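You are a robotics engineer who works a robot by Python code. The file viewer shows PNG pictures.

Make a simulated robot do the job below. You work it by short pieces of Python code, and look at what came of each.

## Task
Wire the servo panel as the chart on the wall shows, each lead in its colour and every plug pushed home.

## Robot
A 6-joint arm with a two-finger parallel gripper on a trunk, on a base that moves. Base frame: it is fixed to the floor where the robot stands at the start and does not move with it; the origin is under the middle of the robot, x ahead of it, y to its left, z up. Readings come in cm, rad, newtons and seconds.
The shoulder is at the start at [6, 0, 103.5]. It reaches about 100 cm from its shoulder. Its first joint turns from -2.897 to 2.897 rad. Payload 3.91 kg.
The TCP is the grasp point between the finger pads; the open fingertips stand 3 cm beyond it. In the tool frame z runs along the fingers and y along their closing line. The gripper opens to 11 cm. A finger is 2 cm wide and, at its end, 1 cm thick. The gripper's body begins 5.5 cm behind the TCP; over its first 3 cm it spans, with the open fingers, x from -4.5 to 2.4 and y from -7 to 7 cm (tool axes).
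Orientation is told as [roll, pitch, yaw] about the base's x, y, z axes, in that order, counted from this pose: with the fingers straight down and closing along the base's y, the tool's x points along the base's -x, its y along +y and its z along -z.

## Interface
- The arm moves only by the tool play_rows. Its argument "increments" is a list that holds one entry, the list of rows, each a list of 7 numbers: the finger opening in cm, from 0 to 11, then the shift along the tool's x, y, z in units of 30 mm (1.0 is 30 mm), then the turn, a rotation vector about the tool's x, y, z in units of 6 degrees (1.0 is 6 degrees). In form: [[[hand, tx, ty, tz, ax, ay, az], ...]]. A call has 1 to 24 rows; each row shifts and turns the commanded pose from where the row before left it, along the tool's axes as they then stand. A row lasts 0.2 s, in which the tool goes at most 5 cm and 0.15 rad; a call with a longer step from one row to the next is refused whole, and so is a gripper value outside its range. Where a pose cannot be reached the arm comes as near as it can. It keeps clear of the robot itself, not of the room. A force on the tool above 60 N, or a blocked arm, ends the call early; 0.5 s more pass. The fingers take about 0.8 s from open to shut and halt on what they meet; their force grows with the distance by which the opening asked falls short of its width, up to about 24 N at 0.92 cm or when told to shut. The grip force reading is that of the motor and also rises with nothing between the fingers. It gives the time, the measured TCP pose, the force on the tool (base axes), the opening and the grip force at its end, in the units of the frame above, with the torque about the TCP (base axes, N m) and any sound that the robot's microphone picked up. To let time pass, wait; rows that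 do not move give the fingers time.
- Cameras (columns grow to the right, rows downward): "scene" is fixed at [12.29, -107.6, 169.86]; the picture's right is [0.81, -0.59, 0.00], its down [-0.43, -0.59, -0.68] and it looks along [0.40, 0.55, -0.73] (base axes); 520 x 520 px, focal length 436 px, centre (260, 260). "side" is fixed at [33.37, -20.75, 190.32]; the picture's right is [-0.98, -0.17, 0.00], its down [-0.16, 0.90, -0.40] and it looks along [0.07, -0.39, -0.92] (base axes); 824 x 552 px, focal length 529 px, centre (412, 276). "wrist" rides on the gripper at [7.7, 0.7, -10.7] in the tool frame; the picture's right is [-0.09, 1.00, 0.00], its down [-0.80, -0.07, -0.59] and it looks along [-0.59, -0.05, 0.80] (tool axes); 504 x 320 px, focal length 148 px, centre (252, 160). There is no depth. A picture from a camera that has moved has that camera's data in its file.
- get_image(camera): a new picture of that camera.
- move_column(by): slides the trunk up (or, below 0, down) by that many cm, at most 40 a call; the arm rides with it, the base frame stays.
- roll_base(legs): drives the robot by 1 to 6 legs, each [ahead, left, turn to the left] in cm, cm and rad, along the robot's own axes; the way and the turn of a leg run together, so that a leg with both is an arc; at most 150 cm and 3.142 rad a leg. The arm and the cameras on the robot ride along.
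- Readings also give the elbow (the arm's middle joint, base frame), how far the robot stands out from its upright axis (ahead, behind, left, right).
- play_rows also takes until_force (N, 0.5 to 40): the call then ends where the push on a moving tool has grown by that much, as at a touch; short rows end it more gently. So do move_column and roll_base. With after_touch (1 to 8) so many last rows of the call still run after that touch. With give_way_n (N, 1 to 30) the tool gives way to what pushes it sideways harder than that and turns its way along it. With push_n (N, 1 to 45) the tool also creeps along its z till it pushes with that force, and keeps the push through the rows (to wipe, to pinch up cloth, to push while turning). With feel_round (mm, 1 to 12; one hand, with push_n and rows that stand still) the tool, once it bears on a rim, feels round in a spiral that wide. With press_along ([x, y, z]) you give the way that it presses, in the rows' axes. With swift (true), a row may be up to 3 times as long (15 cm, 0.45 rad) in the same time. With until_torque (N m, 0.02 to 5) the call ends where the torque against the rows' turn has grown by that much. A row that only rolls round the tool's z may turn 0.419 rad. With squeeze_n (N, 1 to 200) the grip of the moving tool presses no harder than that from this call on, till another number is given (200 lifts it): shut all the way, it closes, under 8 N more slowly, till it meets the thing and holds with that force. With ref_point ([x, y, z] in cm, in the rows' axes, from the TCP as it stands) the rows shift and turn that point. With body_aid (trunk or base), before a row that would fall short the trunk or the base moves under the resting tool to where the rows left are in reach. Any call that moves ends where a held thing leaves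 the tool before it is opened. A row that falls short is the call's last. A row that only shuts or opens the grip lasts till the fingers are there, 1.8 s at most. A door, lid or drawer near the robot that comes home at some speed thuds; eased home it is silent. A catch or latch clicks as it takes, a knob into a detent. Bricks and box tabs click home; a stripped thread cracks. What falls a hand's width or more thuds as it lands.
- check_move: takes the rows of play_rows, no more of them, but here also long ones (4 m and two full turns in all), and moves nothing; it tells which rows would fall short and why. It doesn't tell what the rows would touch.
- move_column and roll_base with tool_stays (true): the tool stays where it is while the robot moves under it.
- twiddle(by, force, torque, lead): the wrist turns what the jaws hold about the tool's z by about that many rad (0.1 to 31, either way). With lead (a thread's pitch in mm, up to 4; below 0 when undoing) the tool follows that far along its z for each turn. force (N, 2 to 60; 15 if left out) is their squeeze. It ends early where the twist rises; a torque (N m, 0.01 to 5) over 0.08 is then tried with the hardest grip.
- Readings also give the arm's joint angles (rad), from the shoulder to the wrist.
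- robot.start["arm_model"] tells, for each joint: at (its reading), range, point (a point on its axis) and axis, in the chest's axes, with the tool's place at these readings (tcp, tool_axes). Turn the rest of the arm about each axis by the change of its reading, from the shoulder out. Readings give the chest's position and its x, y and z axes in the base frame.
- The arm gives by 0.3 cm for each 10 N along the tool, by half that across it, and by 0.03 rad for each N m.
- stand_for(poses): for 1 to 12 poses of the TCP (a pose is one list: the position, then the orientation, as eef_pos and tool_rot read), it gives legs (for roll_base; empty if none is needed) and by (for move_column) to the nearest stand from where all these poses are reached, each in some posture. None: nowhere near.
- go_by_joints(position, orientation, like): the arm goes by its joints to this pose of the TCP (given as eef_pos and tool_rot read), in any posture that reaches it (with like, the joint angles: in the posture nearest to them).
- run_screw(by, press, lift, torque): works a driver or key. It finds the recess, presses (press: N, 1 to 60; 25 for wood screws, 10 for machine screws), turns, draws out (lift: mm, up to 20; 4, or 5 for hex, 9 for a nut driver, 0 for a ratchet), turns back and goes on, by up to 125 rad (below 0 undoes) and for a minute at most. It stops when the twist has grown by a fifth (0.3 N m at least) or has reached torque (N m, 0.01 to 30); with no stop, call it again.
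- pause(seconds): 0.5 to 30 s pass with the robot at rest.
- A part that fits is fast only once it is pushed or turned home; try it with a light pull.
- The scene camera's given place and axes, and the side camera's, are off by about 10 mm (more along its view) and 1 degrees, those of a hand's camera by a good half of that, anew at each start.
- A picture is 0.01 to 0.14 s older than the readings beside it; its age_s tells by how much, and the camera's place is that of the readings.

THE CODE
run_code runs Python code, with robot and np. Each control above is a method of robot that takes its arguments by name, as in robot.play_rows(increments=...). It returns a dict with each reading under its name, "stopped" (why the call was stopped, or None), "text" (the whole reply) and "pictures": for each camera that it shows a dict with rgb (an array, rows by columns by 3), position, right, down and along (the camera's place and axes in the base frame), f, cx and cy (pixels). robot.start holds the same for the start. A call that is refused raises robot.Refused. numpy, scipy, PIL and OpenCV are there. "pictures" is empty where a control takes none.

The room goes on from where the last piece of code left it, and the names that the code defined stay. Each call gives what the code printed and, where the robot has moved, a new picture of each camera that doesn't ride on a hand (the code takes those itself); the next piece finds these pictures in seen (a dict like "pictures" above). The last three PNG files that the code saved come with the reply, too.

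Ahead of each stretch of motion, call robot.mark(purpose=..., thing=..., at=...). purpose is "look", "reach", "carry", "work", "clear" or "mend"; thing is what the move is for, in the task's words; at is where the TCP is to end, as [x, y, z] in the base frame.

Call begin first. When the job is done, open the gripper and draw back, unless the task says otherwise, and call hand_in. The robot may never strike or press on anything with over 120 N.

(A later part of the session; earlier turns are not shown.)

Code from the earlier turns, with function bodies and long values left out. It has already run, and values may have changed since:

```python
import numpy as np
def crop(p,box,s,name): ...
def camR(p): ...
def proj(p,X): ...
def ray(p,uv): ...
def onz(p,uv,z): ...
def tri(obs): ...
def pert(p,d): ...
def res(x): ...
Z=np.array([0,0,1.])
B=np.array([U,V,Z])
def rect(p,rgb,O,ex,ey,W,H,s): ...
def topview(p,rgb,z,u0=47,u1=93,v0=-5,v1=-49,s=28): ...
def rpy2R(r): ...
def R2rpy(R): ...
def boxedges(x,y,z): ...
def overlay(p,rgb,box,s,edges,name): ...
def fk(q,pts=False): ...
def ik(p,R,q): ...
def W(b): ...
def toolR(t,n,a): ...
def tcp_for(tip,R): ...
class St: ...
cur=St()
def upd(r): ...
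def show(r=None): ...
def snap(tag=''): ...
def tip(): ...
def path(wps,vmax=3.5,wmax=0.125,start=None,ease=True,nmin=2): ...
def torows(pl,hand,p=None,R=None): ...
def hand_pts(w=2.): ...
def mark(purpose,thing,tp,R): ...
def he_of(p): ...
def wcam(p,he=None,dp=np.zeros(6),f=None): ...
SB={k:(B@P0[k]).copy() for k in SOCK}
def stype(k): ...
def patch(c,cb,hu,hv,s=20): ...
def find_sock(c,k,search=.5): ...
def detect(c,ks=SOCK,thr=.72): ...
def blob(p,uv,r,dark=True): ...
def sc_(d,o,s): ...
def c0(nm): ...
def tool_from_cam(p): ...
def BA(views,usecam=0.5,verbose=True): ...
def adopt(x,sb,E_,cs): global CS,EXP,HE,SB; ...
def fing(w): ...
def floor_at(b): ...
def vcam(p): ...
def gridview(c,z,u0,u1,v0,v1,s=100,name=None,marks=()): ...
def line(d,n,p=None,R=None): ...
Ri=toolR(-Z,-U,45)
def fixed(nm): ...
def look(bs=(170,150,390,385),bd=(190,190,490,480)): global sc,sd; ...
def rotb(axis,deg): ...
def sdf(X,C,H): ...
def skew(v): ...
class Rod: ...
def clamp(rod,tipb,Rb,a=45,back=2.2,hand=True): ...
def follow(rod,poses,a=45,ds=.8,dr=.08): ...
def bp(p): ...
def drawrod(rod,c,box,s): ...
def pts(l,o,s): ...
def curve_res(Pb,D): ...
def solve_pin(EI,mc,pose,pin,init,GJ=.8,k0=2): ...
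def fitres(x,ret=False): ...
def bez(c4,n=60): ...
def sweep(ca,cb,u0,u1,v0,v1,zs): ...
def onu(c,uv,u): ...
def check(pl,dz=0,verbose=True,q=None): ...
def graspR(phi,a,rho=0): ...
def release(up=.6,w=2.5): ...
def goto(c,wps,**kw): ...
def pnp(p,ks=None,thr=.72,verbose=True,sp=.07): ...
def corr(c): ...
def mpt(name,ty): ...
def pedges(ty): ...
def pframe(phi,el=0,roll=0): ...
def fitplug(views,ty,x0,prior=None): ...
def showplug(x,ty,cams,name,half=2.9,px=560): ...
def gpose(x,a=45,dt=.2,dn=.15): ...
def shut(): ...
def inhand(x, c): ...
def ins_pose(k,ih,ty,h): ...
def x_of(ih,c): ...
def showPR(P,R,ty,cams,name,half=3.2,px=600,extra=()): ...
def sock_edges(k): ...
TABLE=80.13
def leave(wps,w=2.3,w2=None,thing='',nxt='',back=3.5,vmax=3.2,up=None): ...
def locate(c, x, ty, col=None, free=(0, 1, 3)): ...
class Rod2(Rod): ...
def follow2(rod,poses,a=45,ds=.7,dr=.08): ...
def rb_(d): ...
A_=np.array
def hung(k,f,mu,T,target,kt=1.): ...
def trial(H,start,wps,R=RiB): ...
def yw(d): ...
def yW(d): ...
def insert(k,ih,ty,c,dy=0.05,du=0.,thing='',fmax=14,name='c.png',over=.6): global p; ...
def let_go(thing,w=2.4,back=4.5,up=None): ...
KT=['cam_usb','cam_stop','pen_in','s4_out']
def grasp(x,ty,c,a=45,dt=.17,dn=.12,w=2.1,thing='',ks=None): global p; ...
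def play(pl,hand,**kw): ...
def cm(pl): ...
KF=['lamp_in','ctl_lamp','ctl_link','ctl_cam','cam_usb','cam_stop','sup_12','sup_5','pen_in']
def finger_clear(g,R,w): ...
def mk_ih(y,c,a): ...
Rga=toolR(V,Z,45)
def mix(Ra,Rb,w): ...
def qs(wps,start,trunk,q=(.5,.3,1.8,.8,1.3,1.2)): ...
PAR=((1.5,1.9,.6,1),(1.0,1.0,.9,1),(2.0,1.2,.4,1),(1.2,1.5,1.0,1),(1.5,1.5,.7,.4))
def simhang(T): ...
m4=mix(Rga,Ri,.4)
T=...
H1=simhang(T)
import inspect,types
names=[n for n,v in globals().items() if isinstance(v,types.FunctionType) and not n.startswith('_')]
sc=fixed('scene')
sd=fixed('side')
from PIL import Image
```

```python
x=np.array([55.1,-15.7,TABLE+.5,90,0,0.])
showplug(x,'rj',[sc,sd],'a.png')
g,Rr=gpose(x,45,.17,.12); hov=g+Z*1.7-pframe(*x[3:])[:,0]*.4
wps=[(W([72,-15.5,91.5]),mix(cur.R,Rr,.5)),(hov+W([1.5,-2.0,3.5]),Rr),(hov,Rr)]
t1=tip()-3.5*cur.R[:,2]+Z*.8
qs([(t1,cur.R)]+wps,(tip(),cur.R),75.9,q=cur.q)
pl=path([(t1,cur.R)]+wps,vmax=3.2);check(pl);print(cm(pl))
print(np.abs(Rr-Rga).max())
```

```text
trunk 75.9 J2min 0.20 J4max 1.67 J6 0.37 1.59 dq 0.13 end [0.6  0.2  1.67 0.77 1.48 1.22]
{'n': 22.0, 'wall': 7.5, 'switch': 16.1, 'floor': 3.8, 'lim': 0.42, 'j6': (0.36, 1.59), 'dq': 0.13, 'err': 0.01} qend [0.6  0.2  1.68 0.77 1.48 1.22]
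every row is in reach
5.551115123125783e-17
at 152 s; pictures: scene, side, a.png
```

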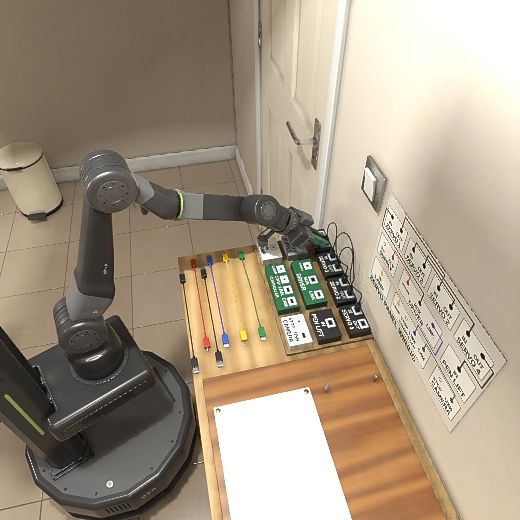

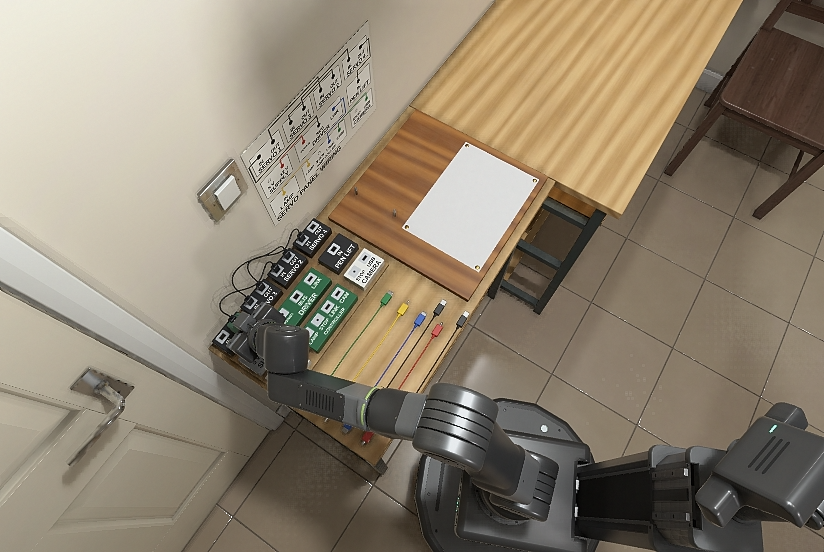

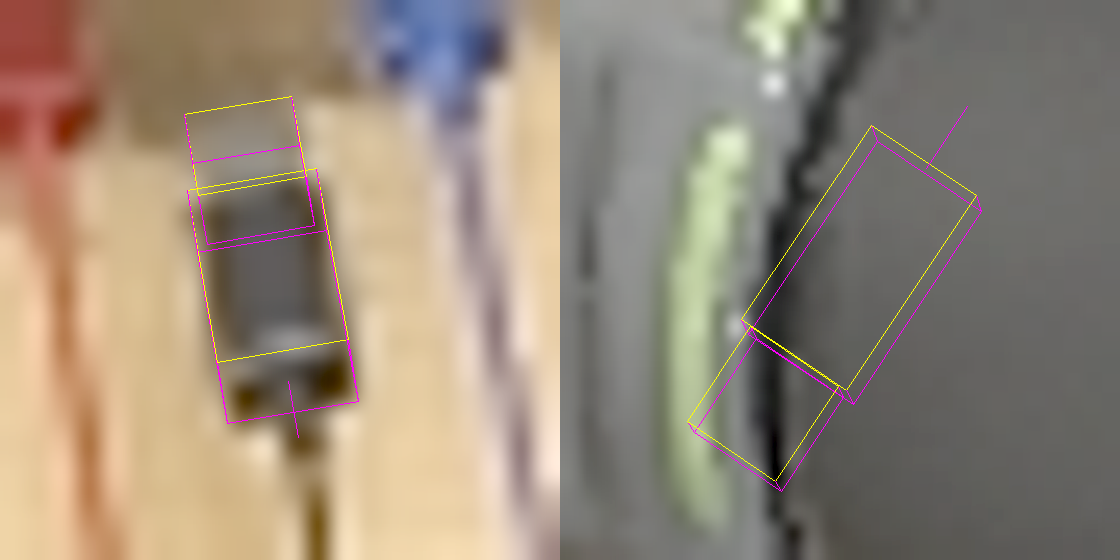

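```python
r=leave(wps,w=2.3,w2=1.9,thing='black lead plug in SERVO 1 OUT',nxt='black lead for DRIVER BUS to SERVO 1 IN')
p=snap('hov k2a'); c=pnp(p,KF)
Image.fromarray(p['rgb']).resize((1512,960),Image.LANCZOS).save('b.png')
x=locate(c,x,'rj'); showplug(x,'rj',[c],'a.png')
```

```text
{'n': 25.0, 'wall': 6.6, 'switch': 15.8, 'floor': 2.9, 'lim': 0.42, 'j6': (0.35, 1.59), 'dq': 0.13, 'err': 0.01} qend [0.6  0.2  1.68 0.77 1.48 1.22]
t 158.6 tip [ 55.18 -15.73  82.45] F [ 0.37 -0.6   0.6 ] T [-0.01  0.01  0.  ] w 1.9 0.1 q [0.59 0.2  1.68 0.78 1.48 1.22] ch 75.9 stop None
pnp {'lamp_in': 0.02} corr [0.01 0.02 0.02] tip [ 55.05 -15.62  82.4 ]
located [ 55.16 -15.84  80.63  89.38   0.     0.  ] 39.0
at 159 s; pictures: scene, side, b.png, a.png
```

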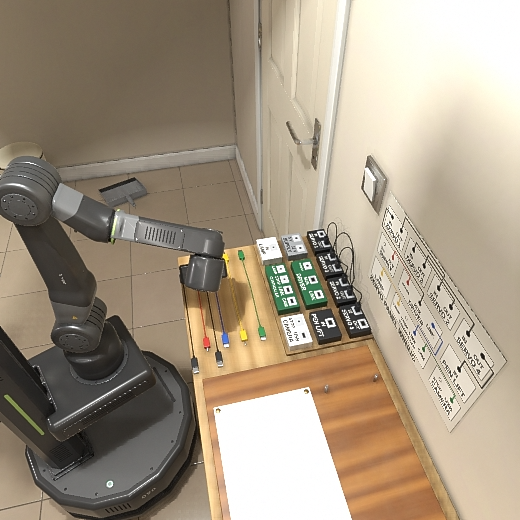

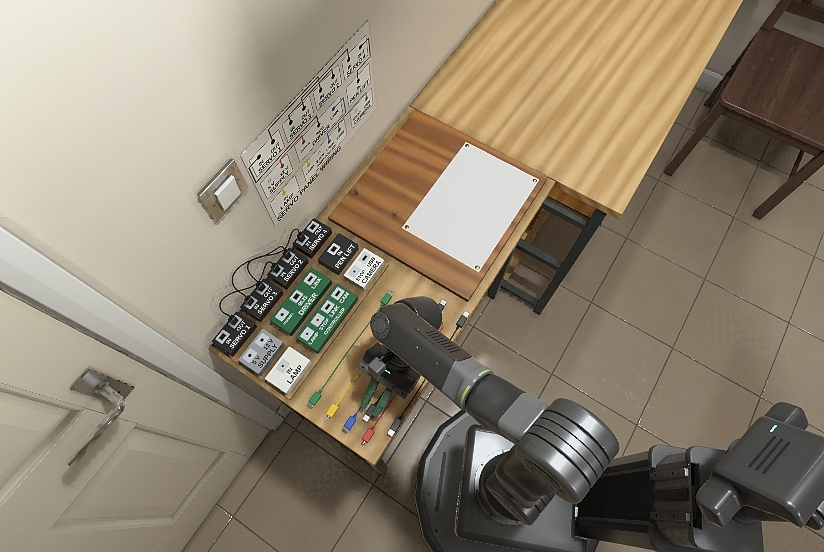

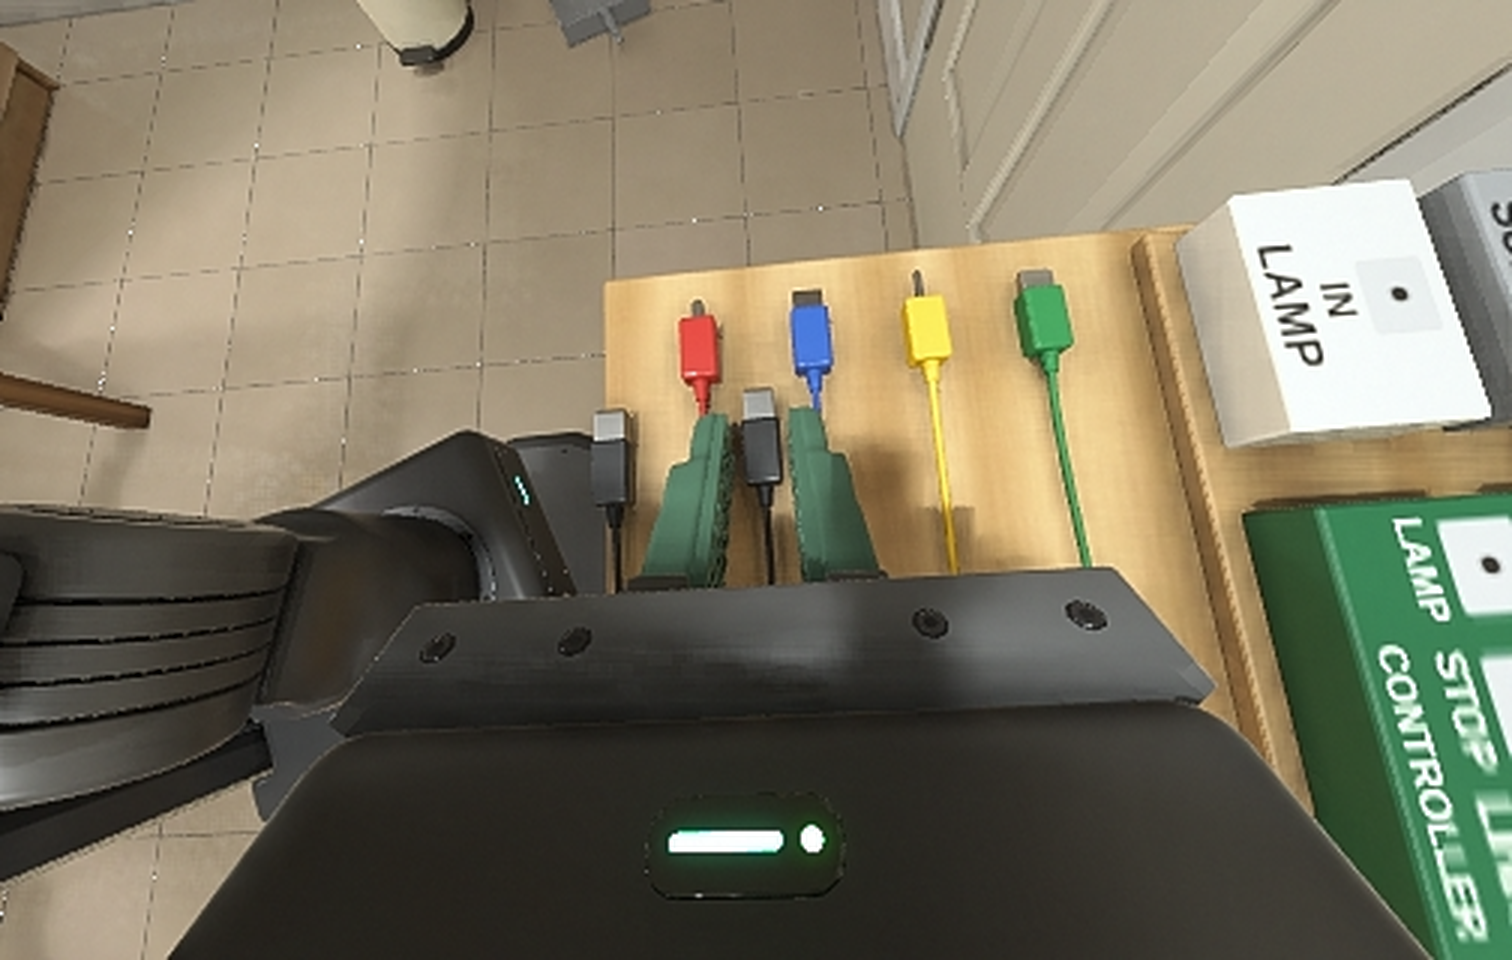

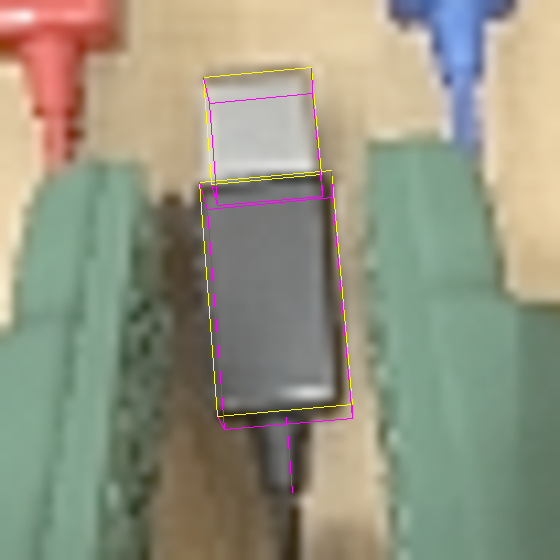

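```python
ih,c=grasp(x,'rj',c,a=45,dt=.17,dn=.12,w=1.9,thing='black lead for DRIVER BUS to SERVO 1 IN',ks=KF)
showPR(*x_of(ih,c),'rj',[c],'c.png')
```

```text
{'n': 3.0, 'wall': 29.4, 'switch': 28.3, 'floor': 3.5, 'lim': 0.53, 'j6': (1.45, 1.47), 'dq': 0.02, 'err': 0.01} qend [0.59 0.23 1.69 0.77 1.45 1.18]
t 160.3 tip [ 55.49 -15.8   80.78] F [ 0.35 -0.07  0.1 ] T [ 0.01  0.01 -0.01] w 1.4 24.1 q [0.59 0.24 1.69 0.77 1.45 1.18] ch 75.9 stop None
in hand t,n -0.0833288916339127 -0.10499299711551241
at 160 s; pictures: scene, side, c.png
```

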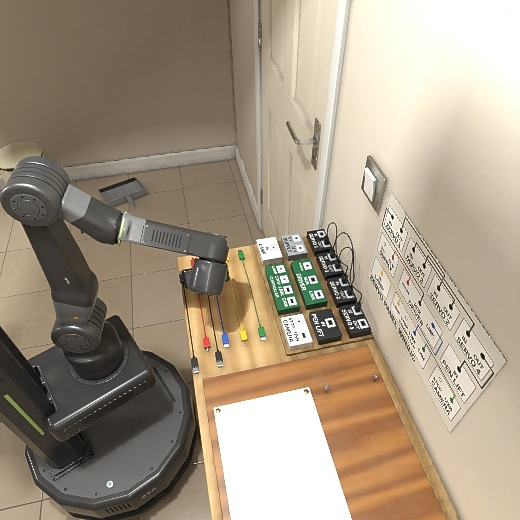

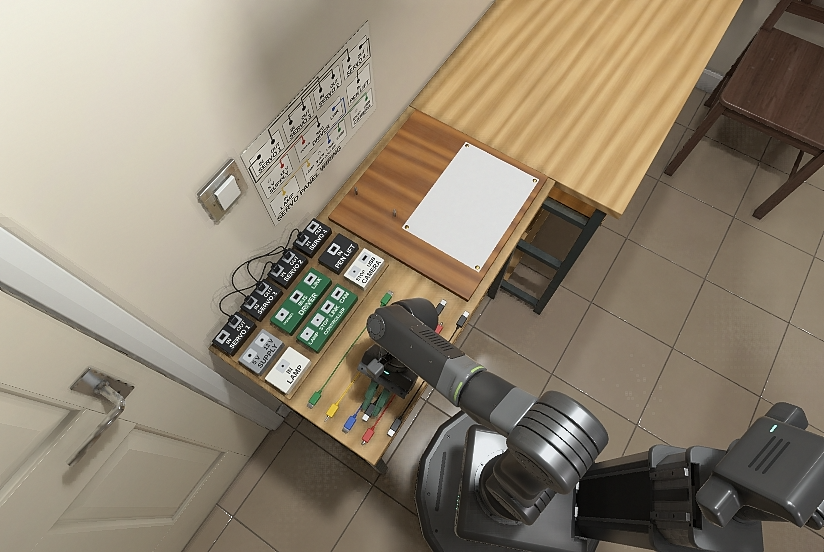

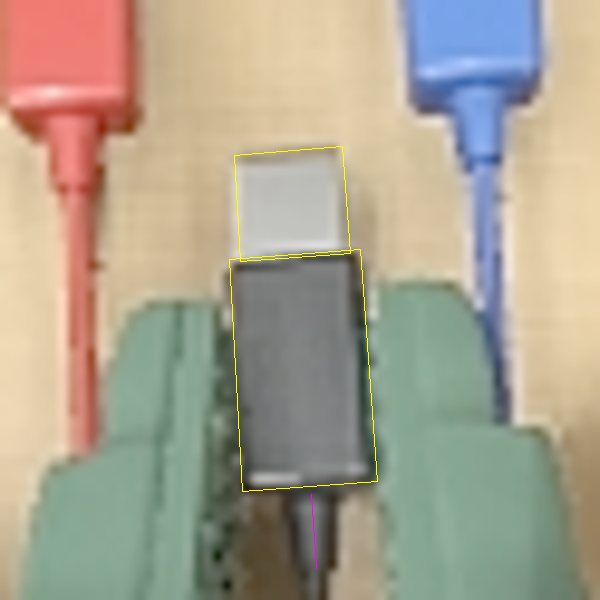

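```python
Rm=mix(Rga,Ri,.4)
w1=[(W([55.3,-16.3,83.8]),Rga),(W([55.6,-24,91]),Rm)]
pl=path(w1,vmax=3.0);i1=check(pl);print(cm(pl))
qs(w1,(tip(),cur.R),75.9,q=cur.q)
st=(W([55.6,-24,103]),Rm)
w2=[(W([61,-18,103.4]),mix(Rga,Ri,.7)),(W([66.8,-10.5,102.8]),Ri)]
q2=qs(w2,st,87.9,q=i1['q'])
w3=[(W([70.5,-10,102.6]),Ri),(W([77,-10,101]),Ri),(W([84,-10.5,96]),Ri),(W([89,-11,90.5]),Ri),(W([89.7,-11,86.9]),Ri)]
qs(w3,w2[-1],87.9,q=q2)
qs(w3,w2[-1],85.9,q=q2)
print(PAR)
```

```text
{'n': 10.0, 'wall': 29.5, 'switch': 28.2, 'floor': 4.8, 'lim': 0.45, 'j6': (1.48, 1.56), 'dq': 0.08, 'err': 0.0} qend [0.54 0.01 1.53 0.35 1.49 0.79]
every row is in reach
trunk 75.9 J2min 0.01 J4max 1.67 J6 1.49 1.56 dq 0.08 end [0.54 0.01 1.53 0.35 1.49 0.79]
trunk 87.9 J2min -0.04 J4max 1.84 J6 0.66 1.46 dq 0.12 end [-0.12  0.03  1.84 -0.62  0.66  0.91]
trunk 87.9 J2min 0.06 J4max 1.81 J6 0.28 0.65 dq 0.09 end [ 0.12  0.68  1.5  -0.81  0.28  0.99]
trunk 85.9 J2min 0.05 J4max 1.76 J6 0.33 0.71 dq 0.07 end [ 0.11  0.66  1.47 -0.69  0.33  0.87]
((1.5, 1.9, 0.6, 1), (1.0, 1.0, 0.9, 1), (2.0, 1.2, 0.4, 1), (1.2, 1.5, 1.0, 1), (1.5, 1.5, 0.7, 0.4))
at 160 s; pictures: scene, side
```

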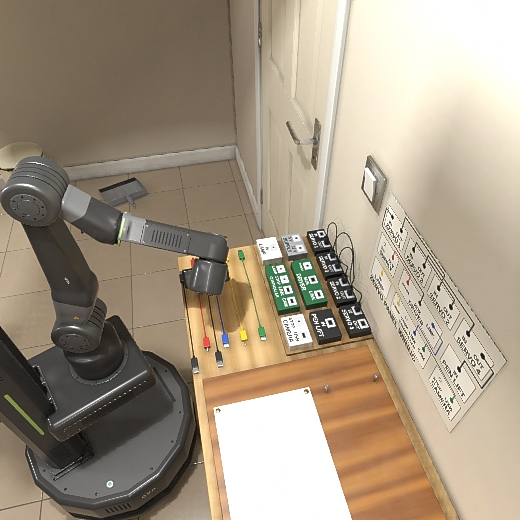

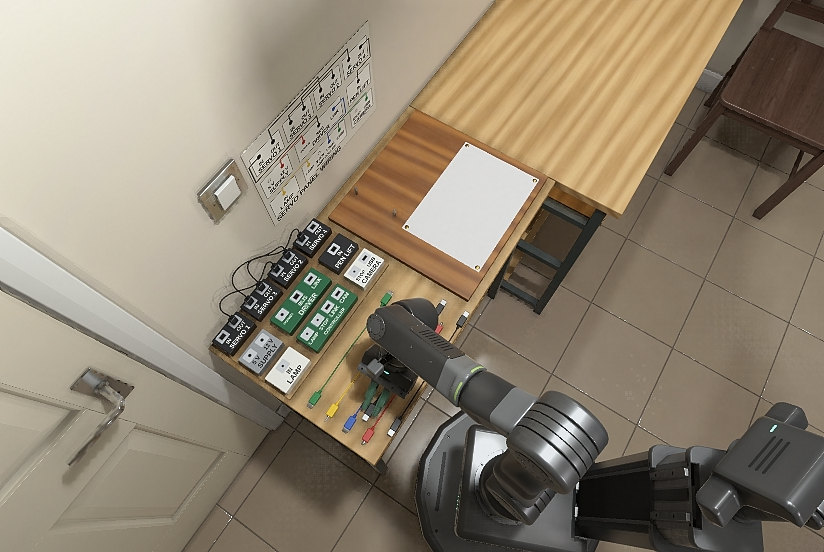

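```python
TH='black lead for DRIVER BUS to SERVO 1 IN'
g,Rs_=ins_pose('s1_in',ih,'rj',1.15); mark('carry',TH,g,Rs_)
r=play(path(w1,vmax=3.0),0); show()
r=upd(robot.move_column(by=12.2)); show()
w2=[(W([62,-18,103.4]),mix(Rga,Ri,.67)),(W([66.8,-10.5,102.9]),Ri)]
qs(w2,(tip(),cur.R),cur.ch[2],q=cur.q)
pl=path(w2,vmax=2.4);check(pl);print(cm(pl))
sc=fixed('scene'); sd=fixed('side')
crop(sc,(160,170,320,380),5,'a.png');crop(sd,(270,280,470,470),5,'b.png')
```

```text
t 162.9 tip [ 55.4  -23.95  91.17] F [0.37 0.16 0.3 ] T [-0.01  0.02  0.02] w 1.4 24.0 q [0.54 0.01 1.53 0.35 1.49 0.8 ] ch 76.1 stop None
t 165.0 tip [ 55.51 -23.87 103.  ] F [-0.92 -0.39 -0.3 ] T [-0.   -0.02 -0.02] w 1.4 24.0 q [0.54 0.01 1.53 0.35 1.49 0.8 ] ch 88.1 stop None
trunk 88.1 J2min -0.00 J4max 1.84 J6 0.66 1.45 dq 0.12 end [-0.12  0.03  1.84 -0.63  0.66  0.91]
{'n': 12.0, 'wall': 28.1, 'switch': 27.5, 'floor': 25.8, 'lim': 0.55, 'j6': (0.66, 1.45), 'dq': 0.12, 'err': 0.0} qend [-0.12  0.03  1.84 -0.63  0.66  0.91]
every row is in reach
at 165 s; pictures: scene, side, a.png, b.png
```

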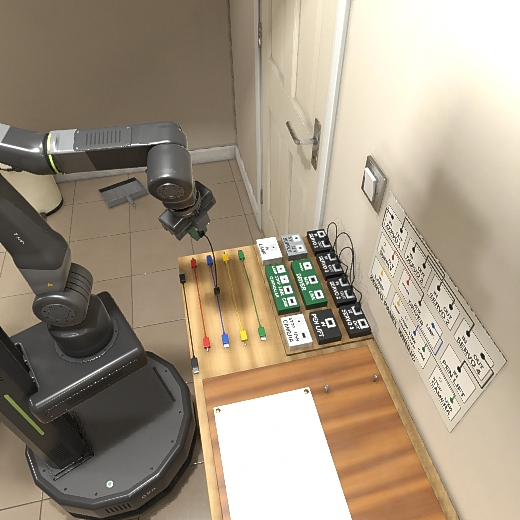

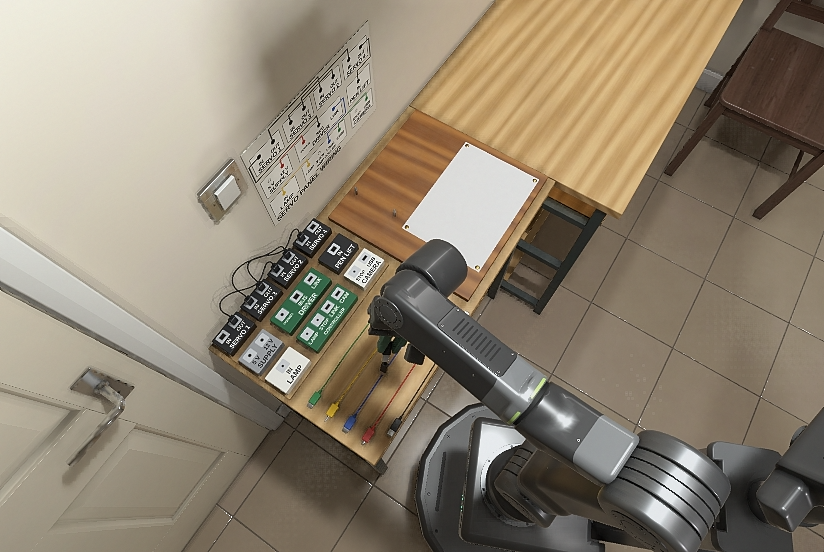

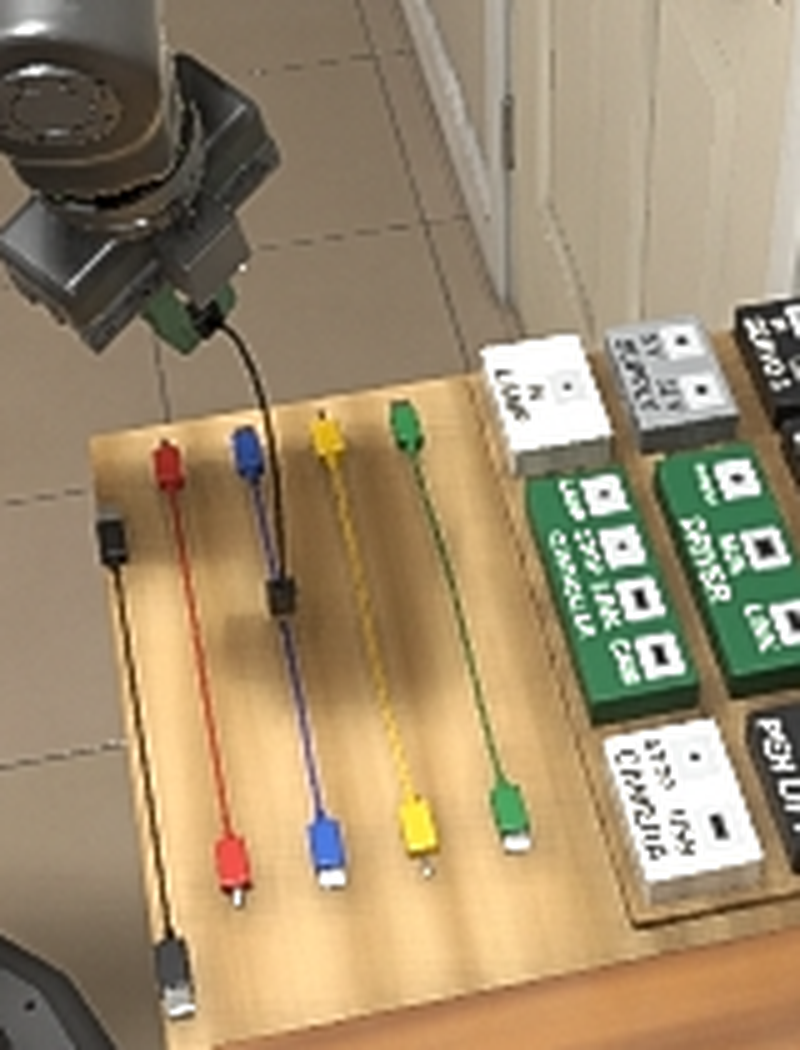

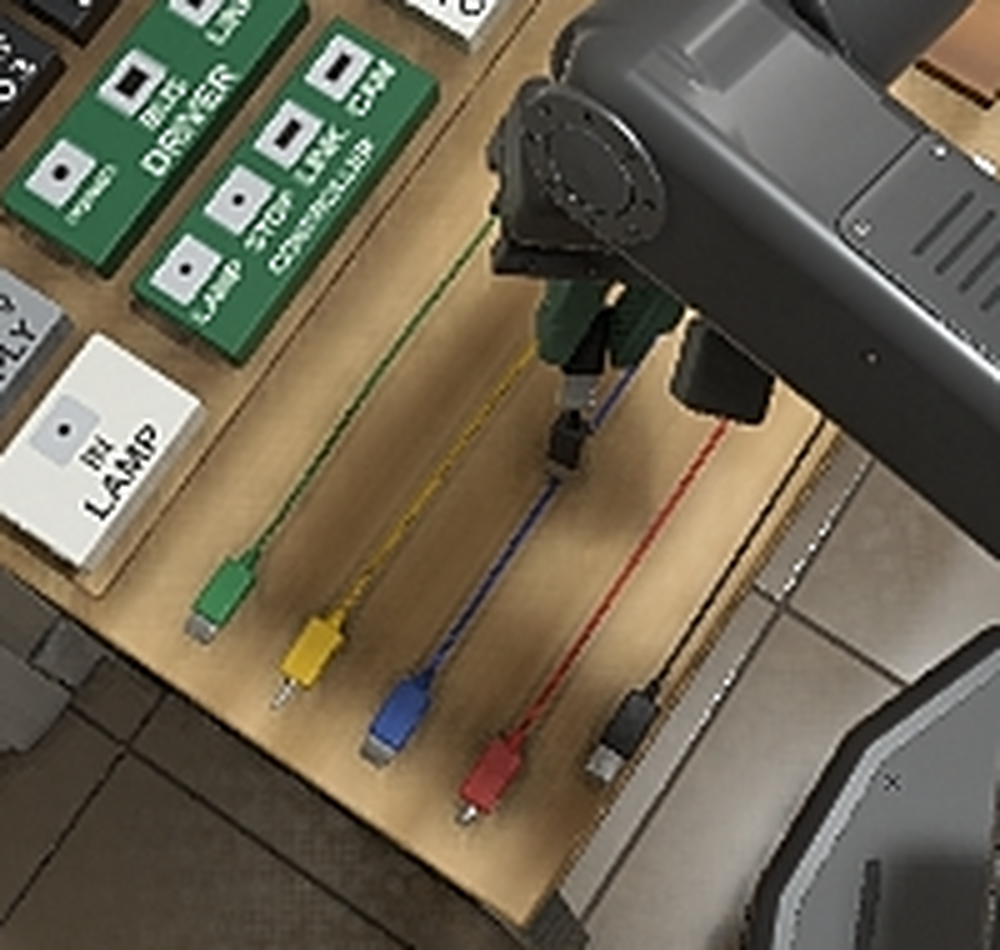

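```python
p=snap('hang k2'); Image.fromarray(p['rgb']).resize((1512,960),Image.LANCZOS).save('b.png')
o=tri([(sc,(216.4,289.4)),(sd,(383.4,368))]); print(o, B@(o[0] if isinstance(o,tuple) else o))
```

```text
[ 43.46 -44.76  83.19] [ 57.56 -24.07  83.19]
at 166 s; pictures: b.png
```

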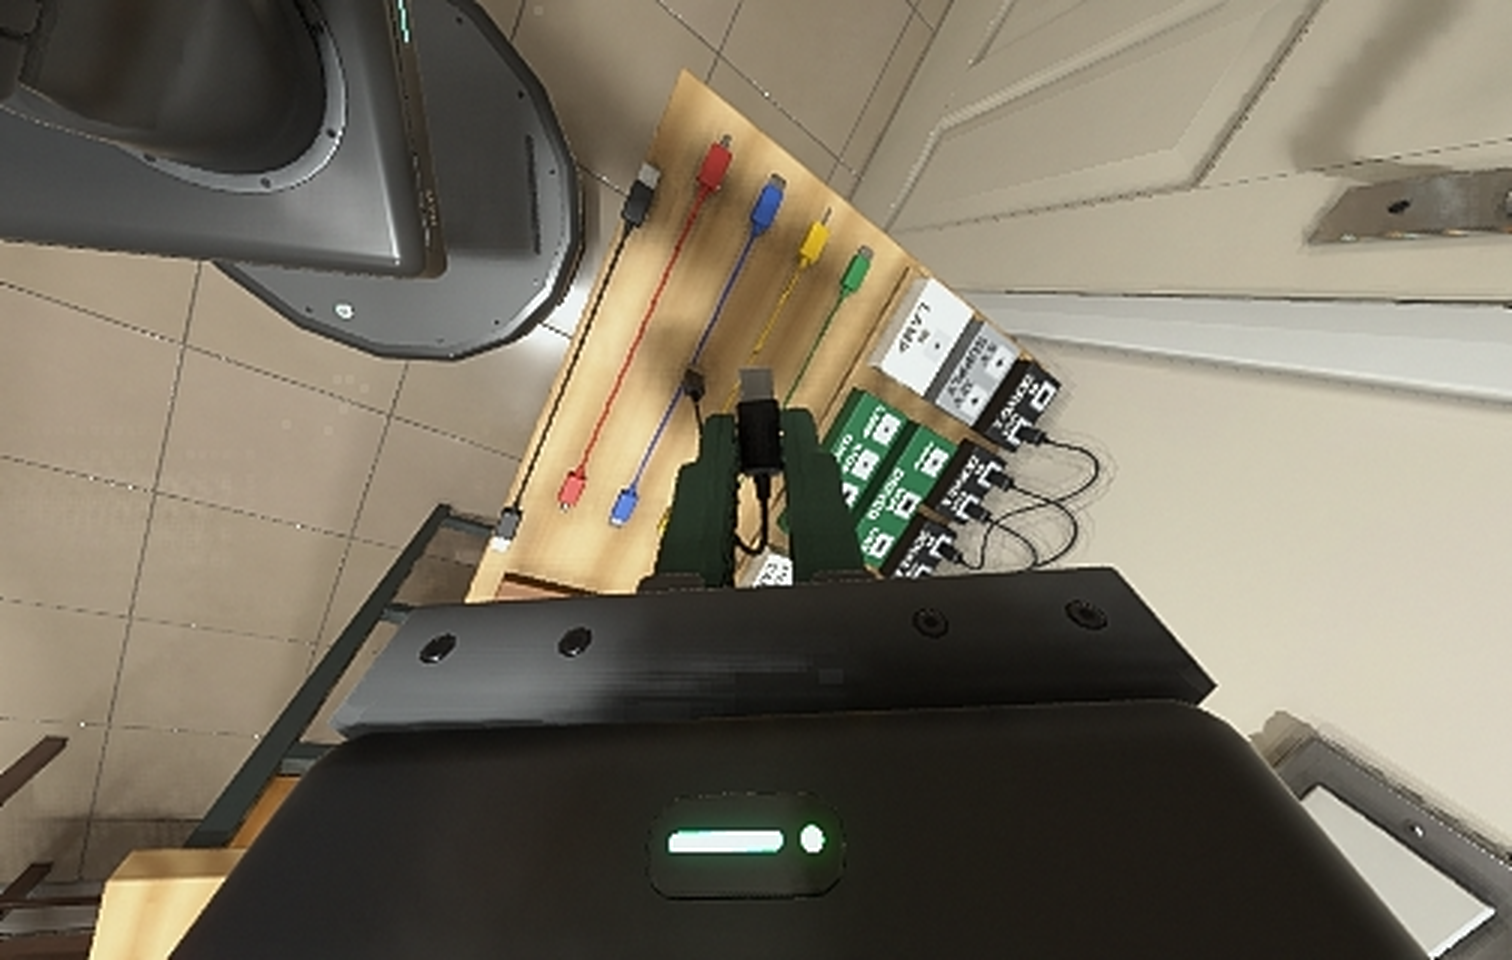

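```python
c=pnp(p,KF)
print(B@tri([(sc,(216.4,289.4)),(sd,(383.4,368)),(c,(231.5,126.5))]),B@tri([(sc,(216.4,289.4)),(c,(231.5,126.5))]))
crop(c,(215,110,255,150),14,'a.png');crop(sc,(206,278,228,302),24,'b.png');crop(sd,(372,355,396,380),24,'c.png')
```

```text
pnp {'lamp_in': 0.07, 'ctl_lamp': 0.02, 'sup_12': 0.11, 'sup_5': 0.02} corr [ 0.04 -0.03  0.03] tip [ 55.53 -23.87 103.02]
[ 57.48 -24.45  83.54] [ 57.38 -24.85  84.08]
at 166 s; pictures: a.png, b.png, c.png
```

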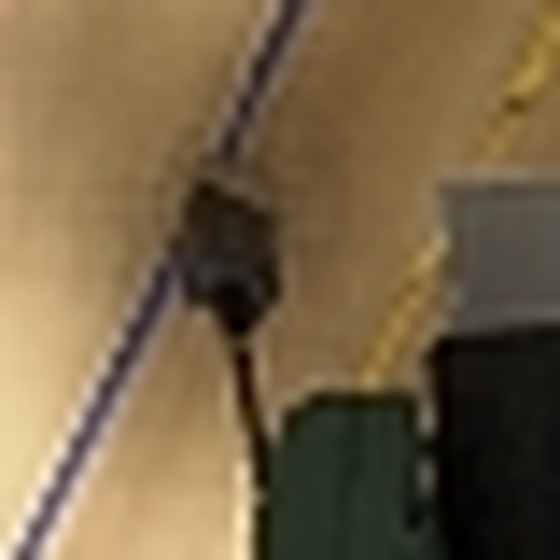

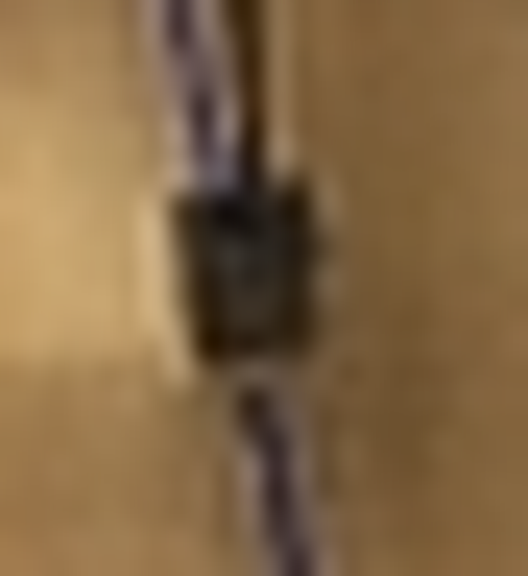

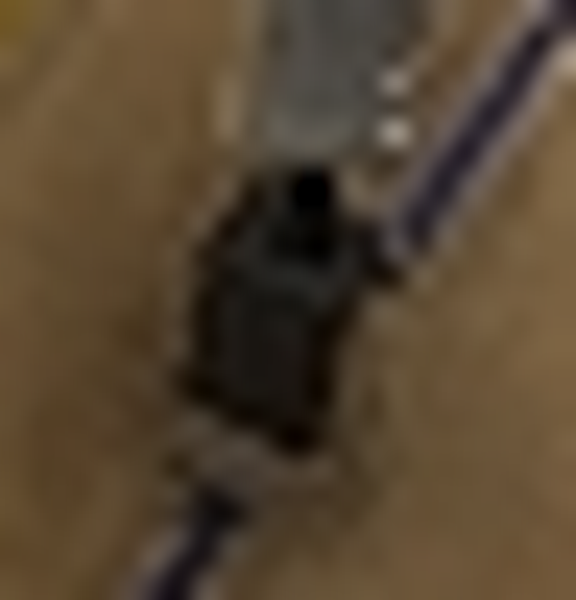

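```python
w2=[(W([62,-18.5,103.7]),mix(Rga,Ri,.67)),(W([66.8,-10.5,103.0]),Ri)]
pl=path(w2,vmax=2.4);check(pl);r=play(pl,0);show()
p=snap('hang k2 b');c=pnp(p,KF);sc=fixed('scene'); sd=fixed('side')
crop(sc,(190,150,330,300),6,'a.png');crop(sd,(220,300,400,460),6,'b.png');Image.fromarray(p['rgb']).resize((1512,960),Image.LANCZOS).save('c.png')
```

```text
{'n': 12.0, 'wall': 28.1, 'switch': 27.5, 'floor': 25.9, 'lim': 0.55, 'j6': (0.66, 1.46), 'dq': 0.12, 'err': 0.0} qend [-0.12  0.03  1.84 -0.62  0.66  0.91]
t 169.1 tip [ 66.9  -10.5  103.13] F [ 0.59 -0.62  0.2 ] T [0.02 0.01 0.  ] w 1.39 24.4 q [-0.12  0.02  1.84 -0.62  0.66  0.9 ] ch 88.1 stop None
pnp {'lamp_in': 0.01, 'ctl_lamp': 0.09, 'ctl_link': 0.12, 'ctl_cam': 0.02, 'cam_usb': 0.06, 'cam_stop': 0.06, 'sup_12': 0.08, 'sup_5': 0.08, 'pen_in': 0.1} corr [-0.01  0.05  0.01] tip [ 66.83 -10.48 103.13]
at 170 s; pictures: scene, side, a.png, b.png, c.png
```

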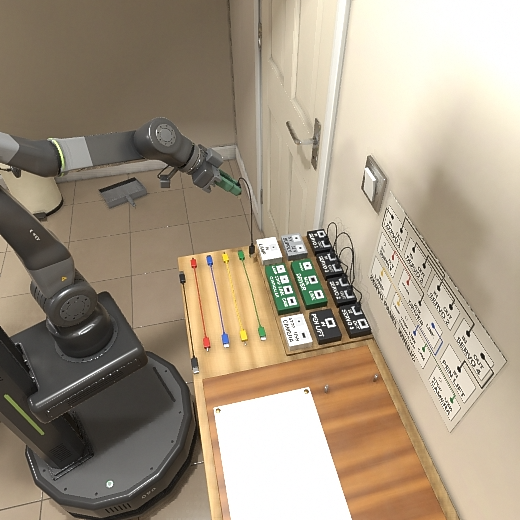

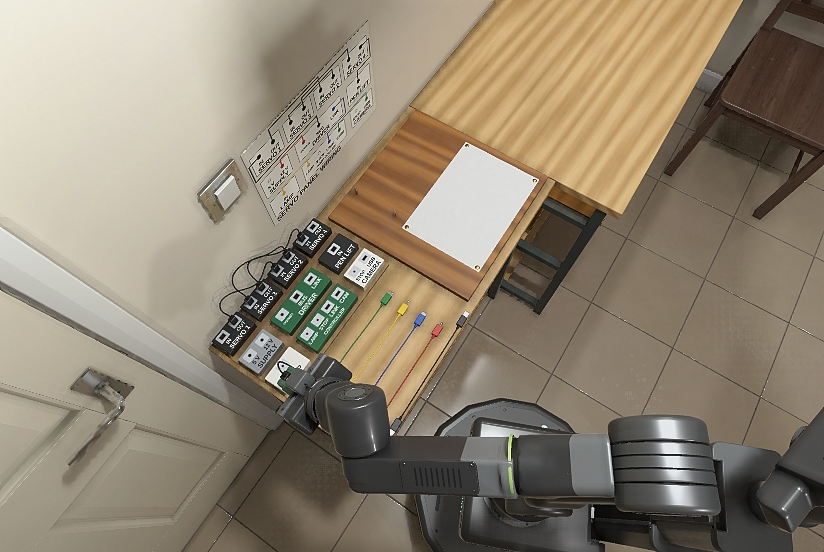

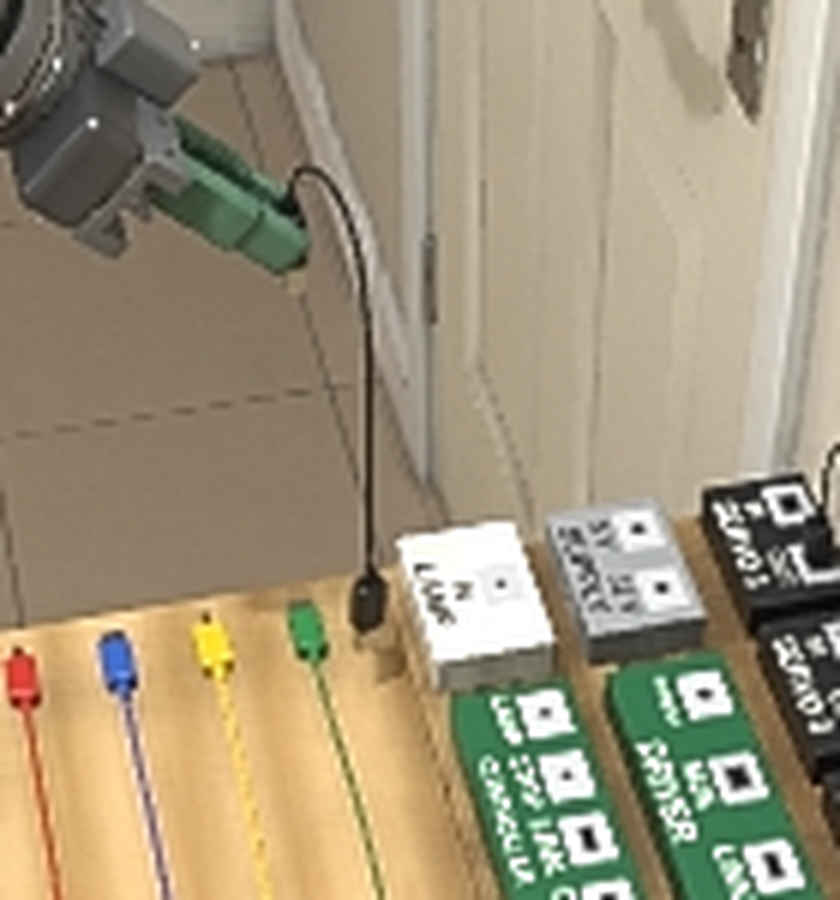

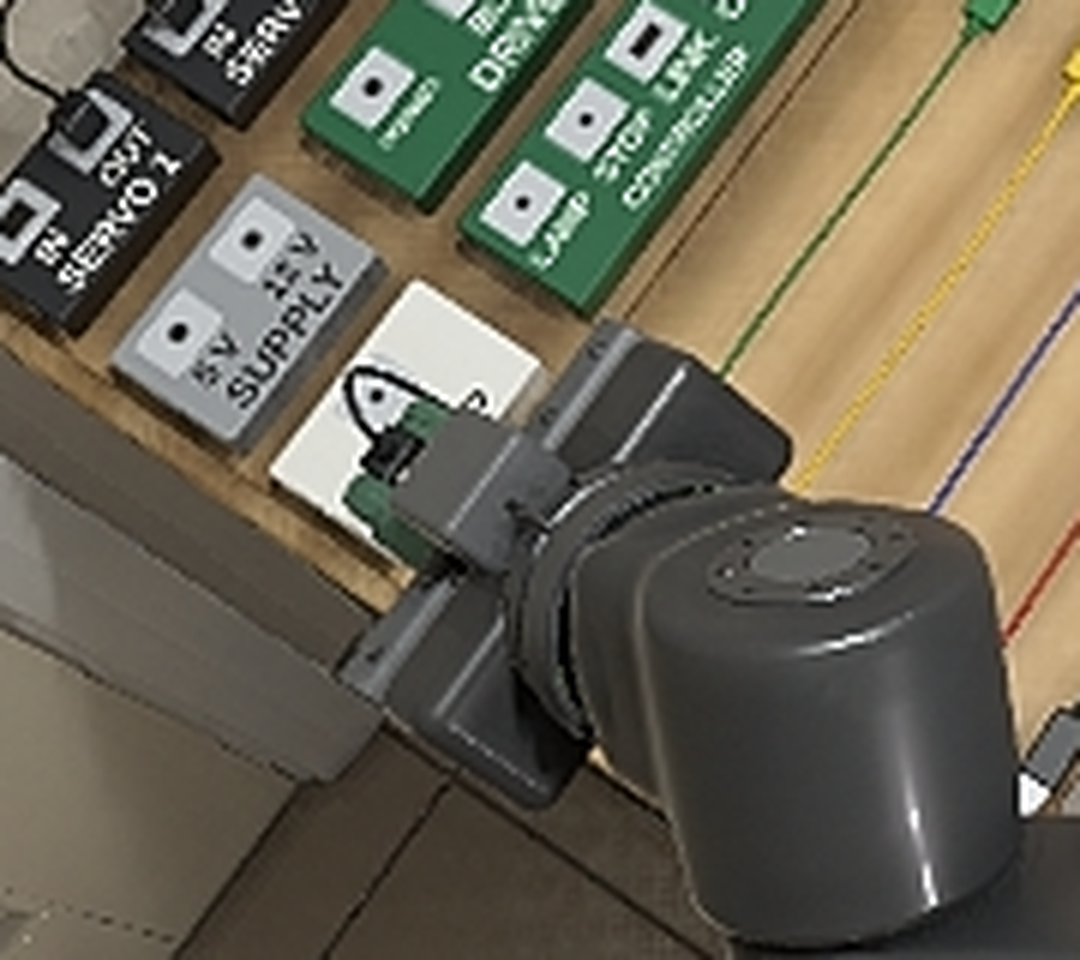

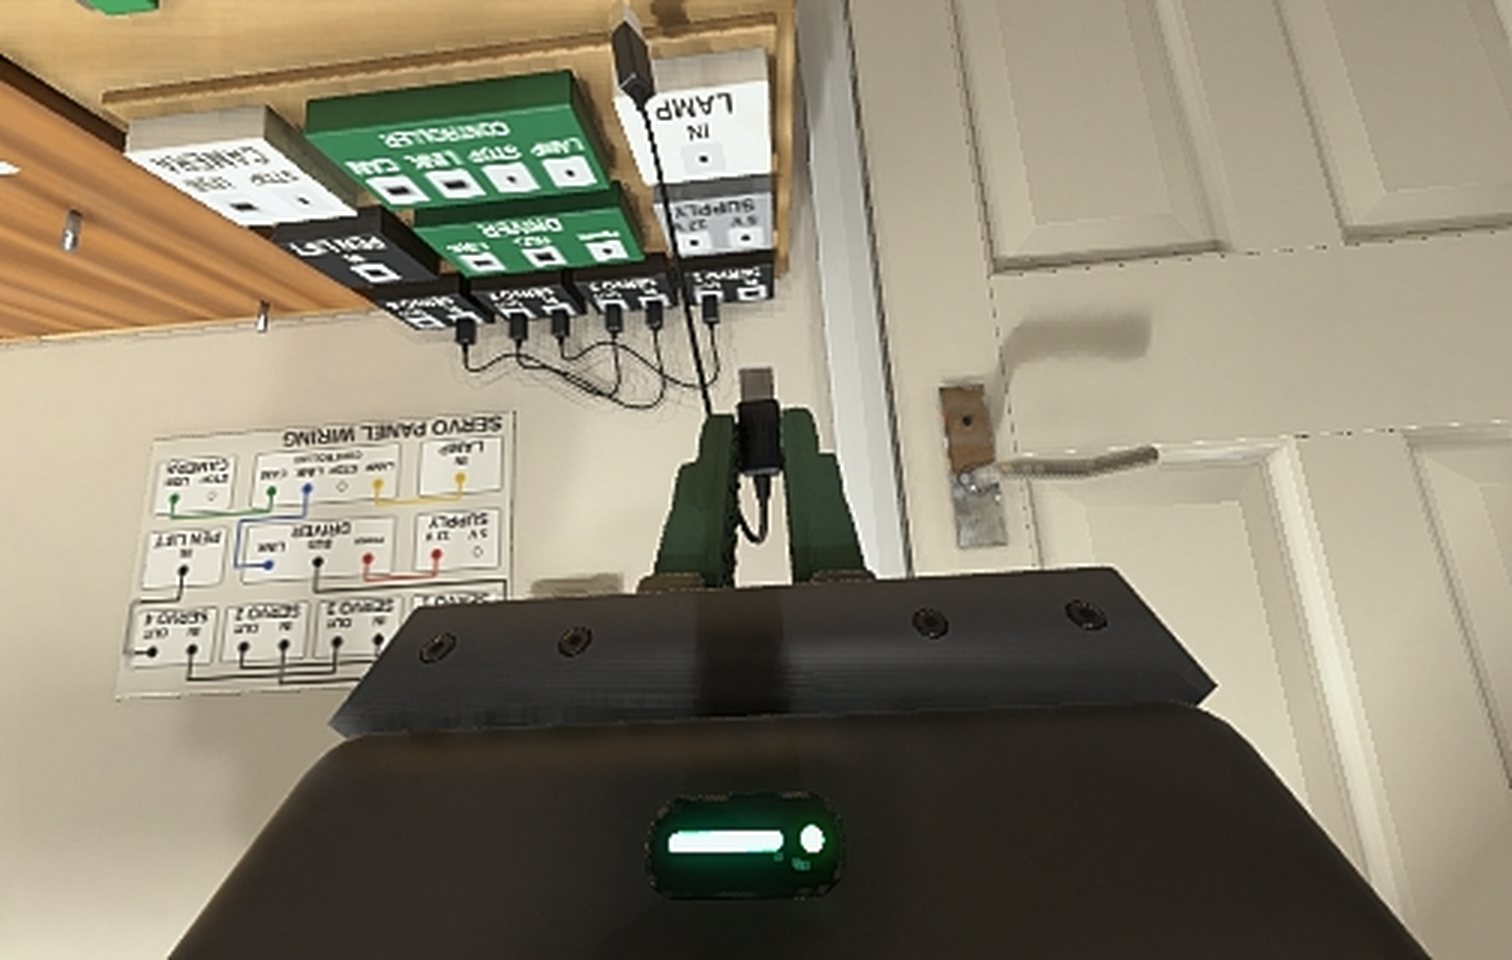

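```python
print(B@tri([(sc,(251.3,250)),(c,(211,21.7))]))
crop(c,(190,0,230,44),16,'a.png');crop(sc,(241,238,263,262),24,'b.png')
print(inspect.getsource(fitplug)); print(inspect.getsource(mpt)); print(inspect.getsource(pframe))
import inspect
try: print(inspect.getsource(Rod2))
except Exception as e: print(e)
```

```text
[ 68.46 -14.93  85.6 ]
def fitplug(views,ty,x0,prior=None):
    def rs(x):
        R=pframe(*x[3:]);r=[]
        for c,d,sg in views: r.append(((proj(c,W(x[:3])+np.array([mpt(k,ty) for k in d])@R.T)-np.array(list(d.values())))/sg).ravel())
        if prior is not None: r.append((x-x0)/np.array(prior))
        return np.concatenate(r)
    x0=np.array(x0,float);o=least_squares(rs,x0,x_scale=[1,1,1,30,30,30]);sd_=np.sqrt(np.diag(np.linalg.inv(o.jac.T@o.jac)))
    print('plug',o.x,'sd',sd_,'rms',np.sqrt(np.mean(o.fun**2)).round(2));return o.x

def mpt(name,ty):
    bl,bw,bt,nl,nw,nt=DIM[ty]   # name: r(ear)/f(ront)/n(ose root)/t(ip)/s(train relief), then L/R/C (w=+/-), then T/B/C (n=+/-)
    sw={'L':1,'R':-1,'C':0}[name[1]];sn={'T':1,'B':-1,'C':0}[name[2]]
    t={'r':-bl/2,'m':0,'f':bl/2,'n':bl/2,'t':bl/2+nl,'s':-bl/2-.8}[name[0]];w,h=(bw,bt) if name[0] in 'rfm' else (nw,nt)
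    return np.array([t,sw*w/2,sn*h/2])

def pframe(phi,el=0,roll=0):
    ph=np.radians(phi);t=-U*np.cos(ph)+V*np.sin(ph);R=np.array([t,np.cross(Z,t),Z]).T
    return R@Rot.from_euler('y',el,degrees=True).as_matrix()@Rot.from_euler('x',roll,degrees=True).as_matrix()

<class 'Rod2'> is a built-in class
at 170 s; pictures: a.png, b.png
```

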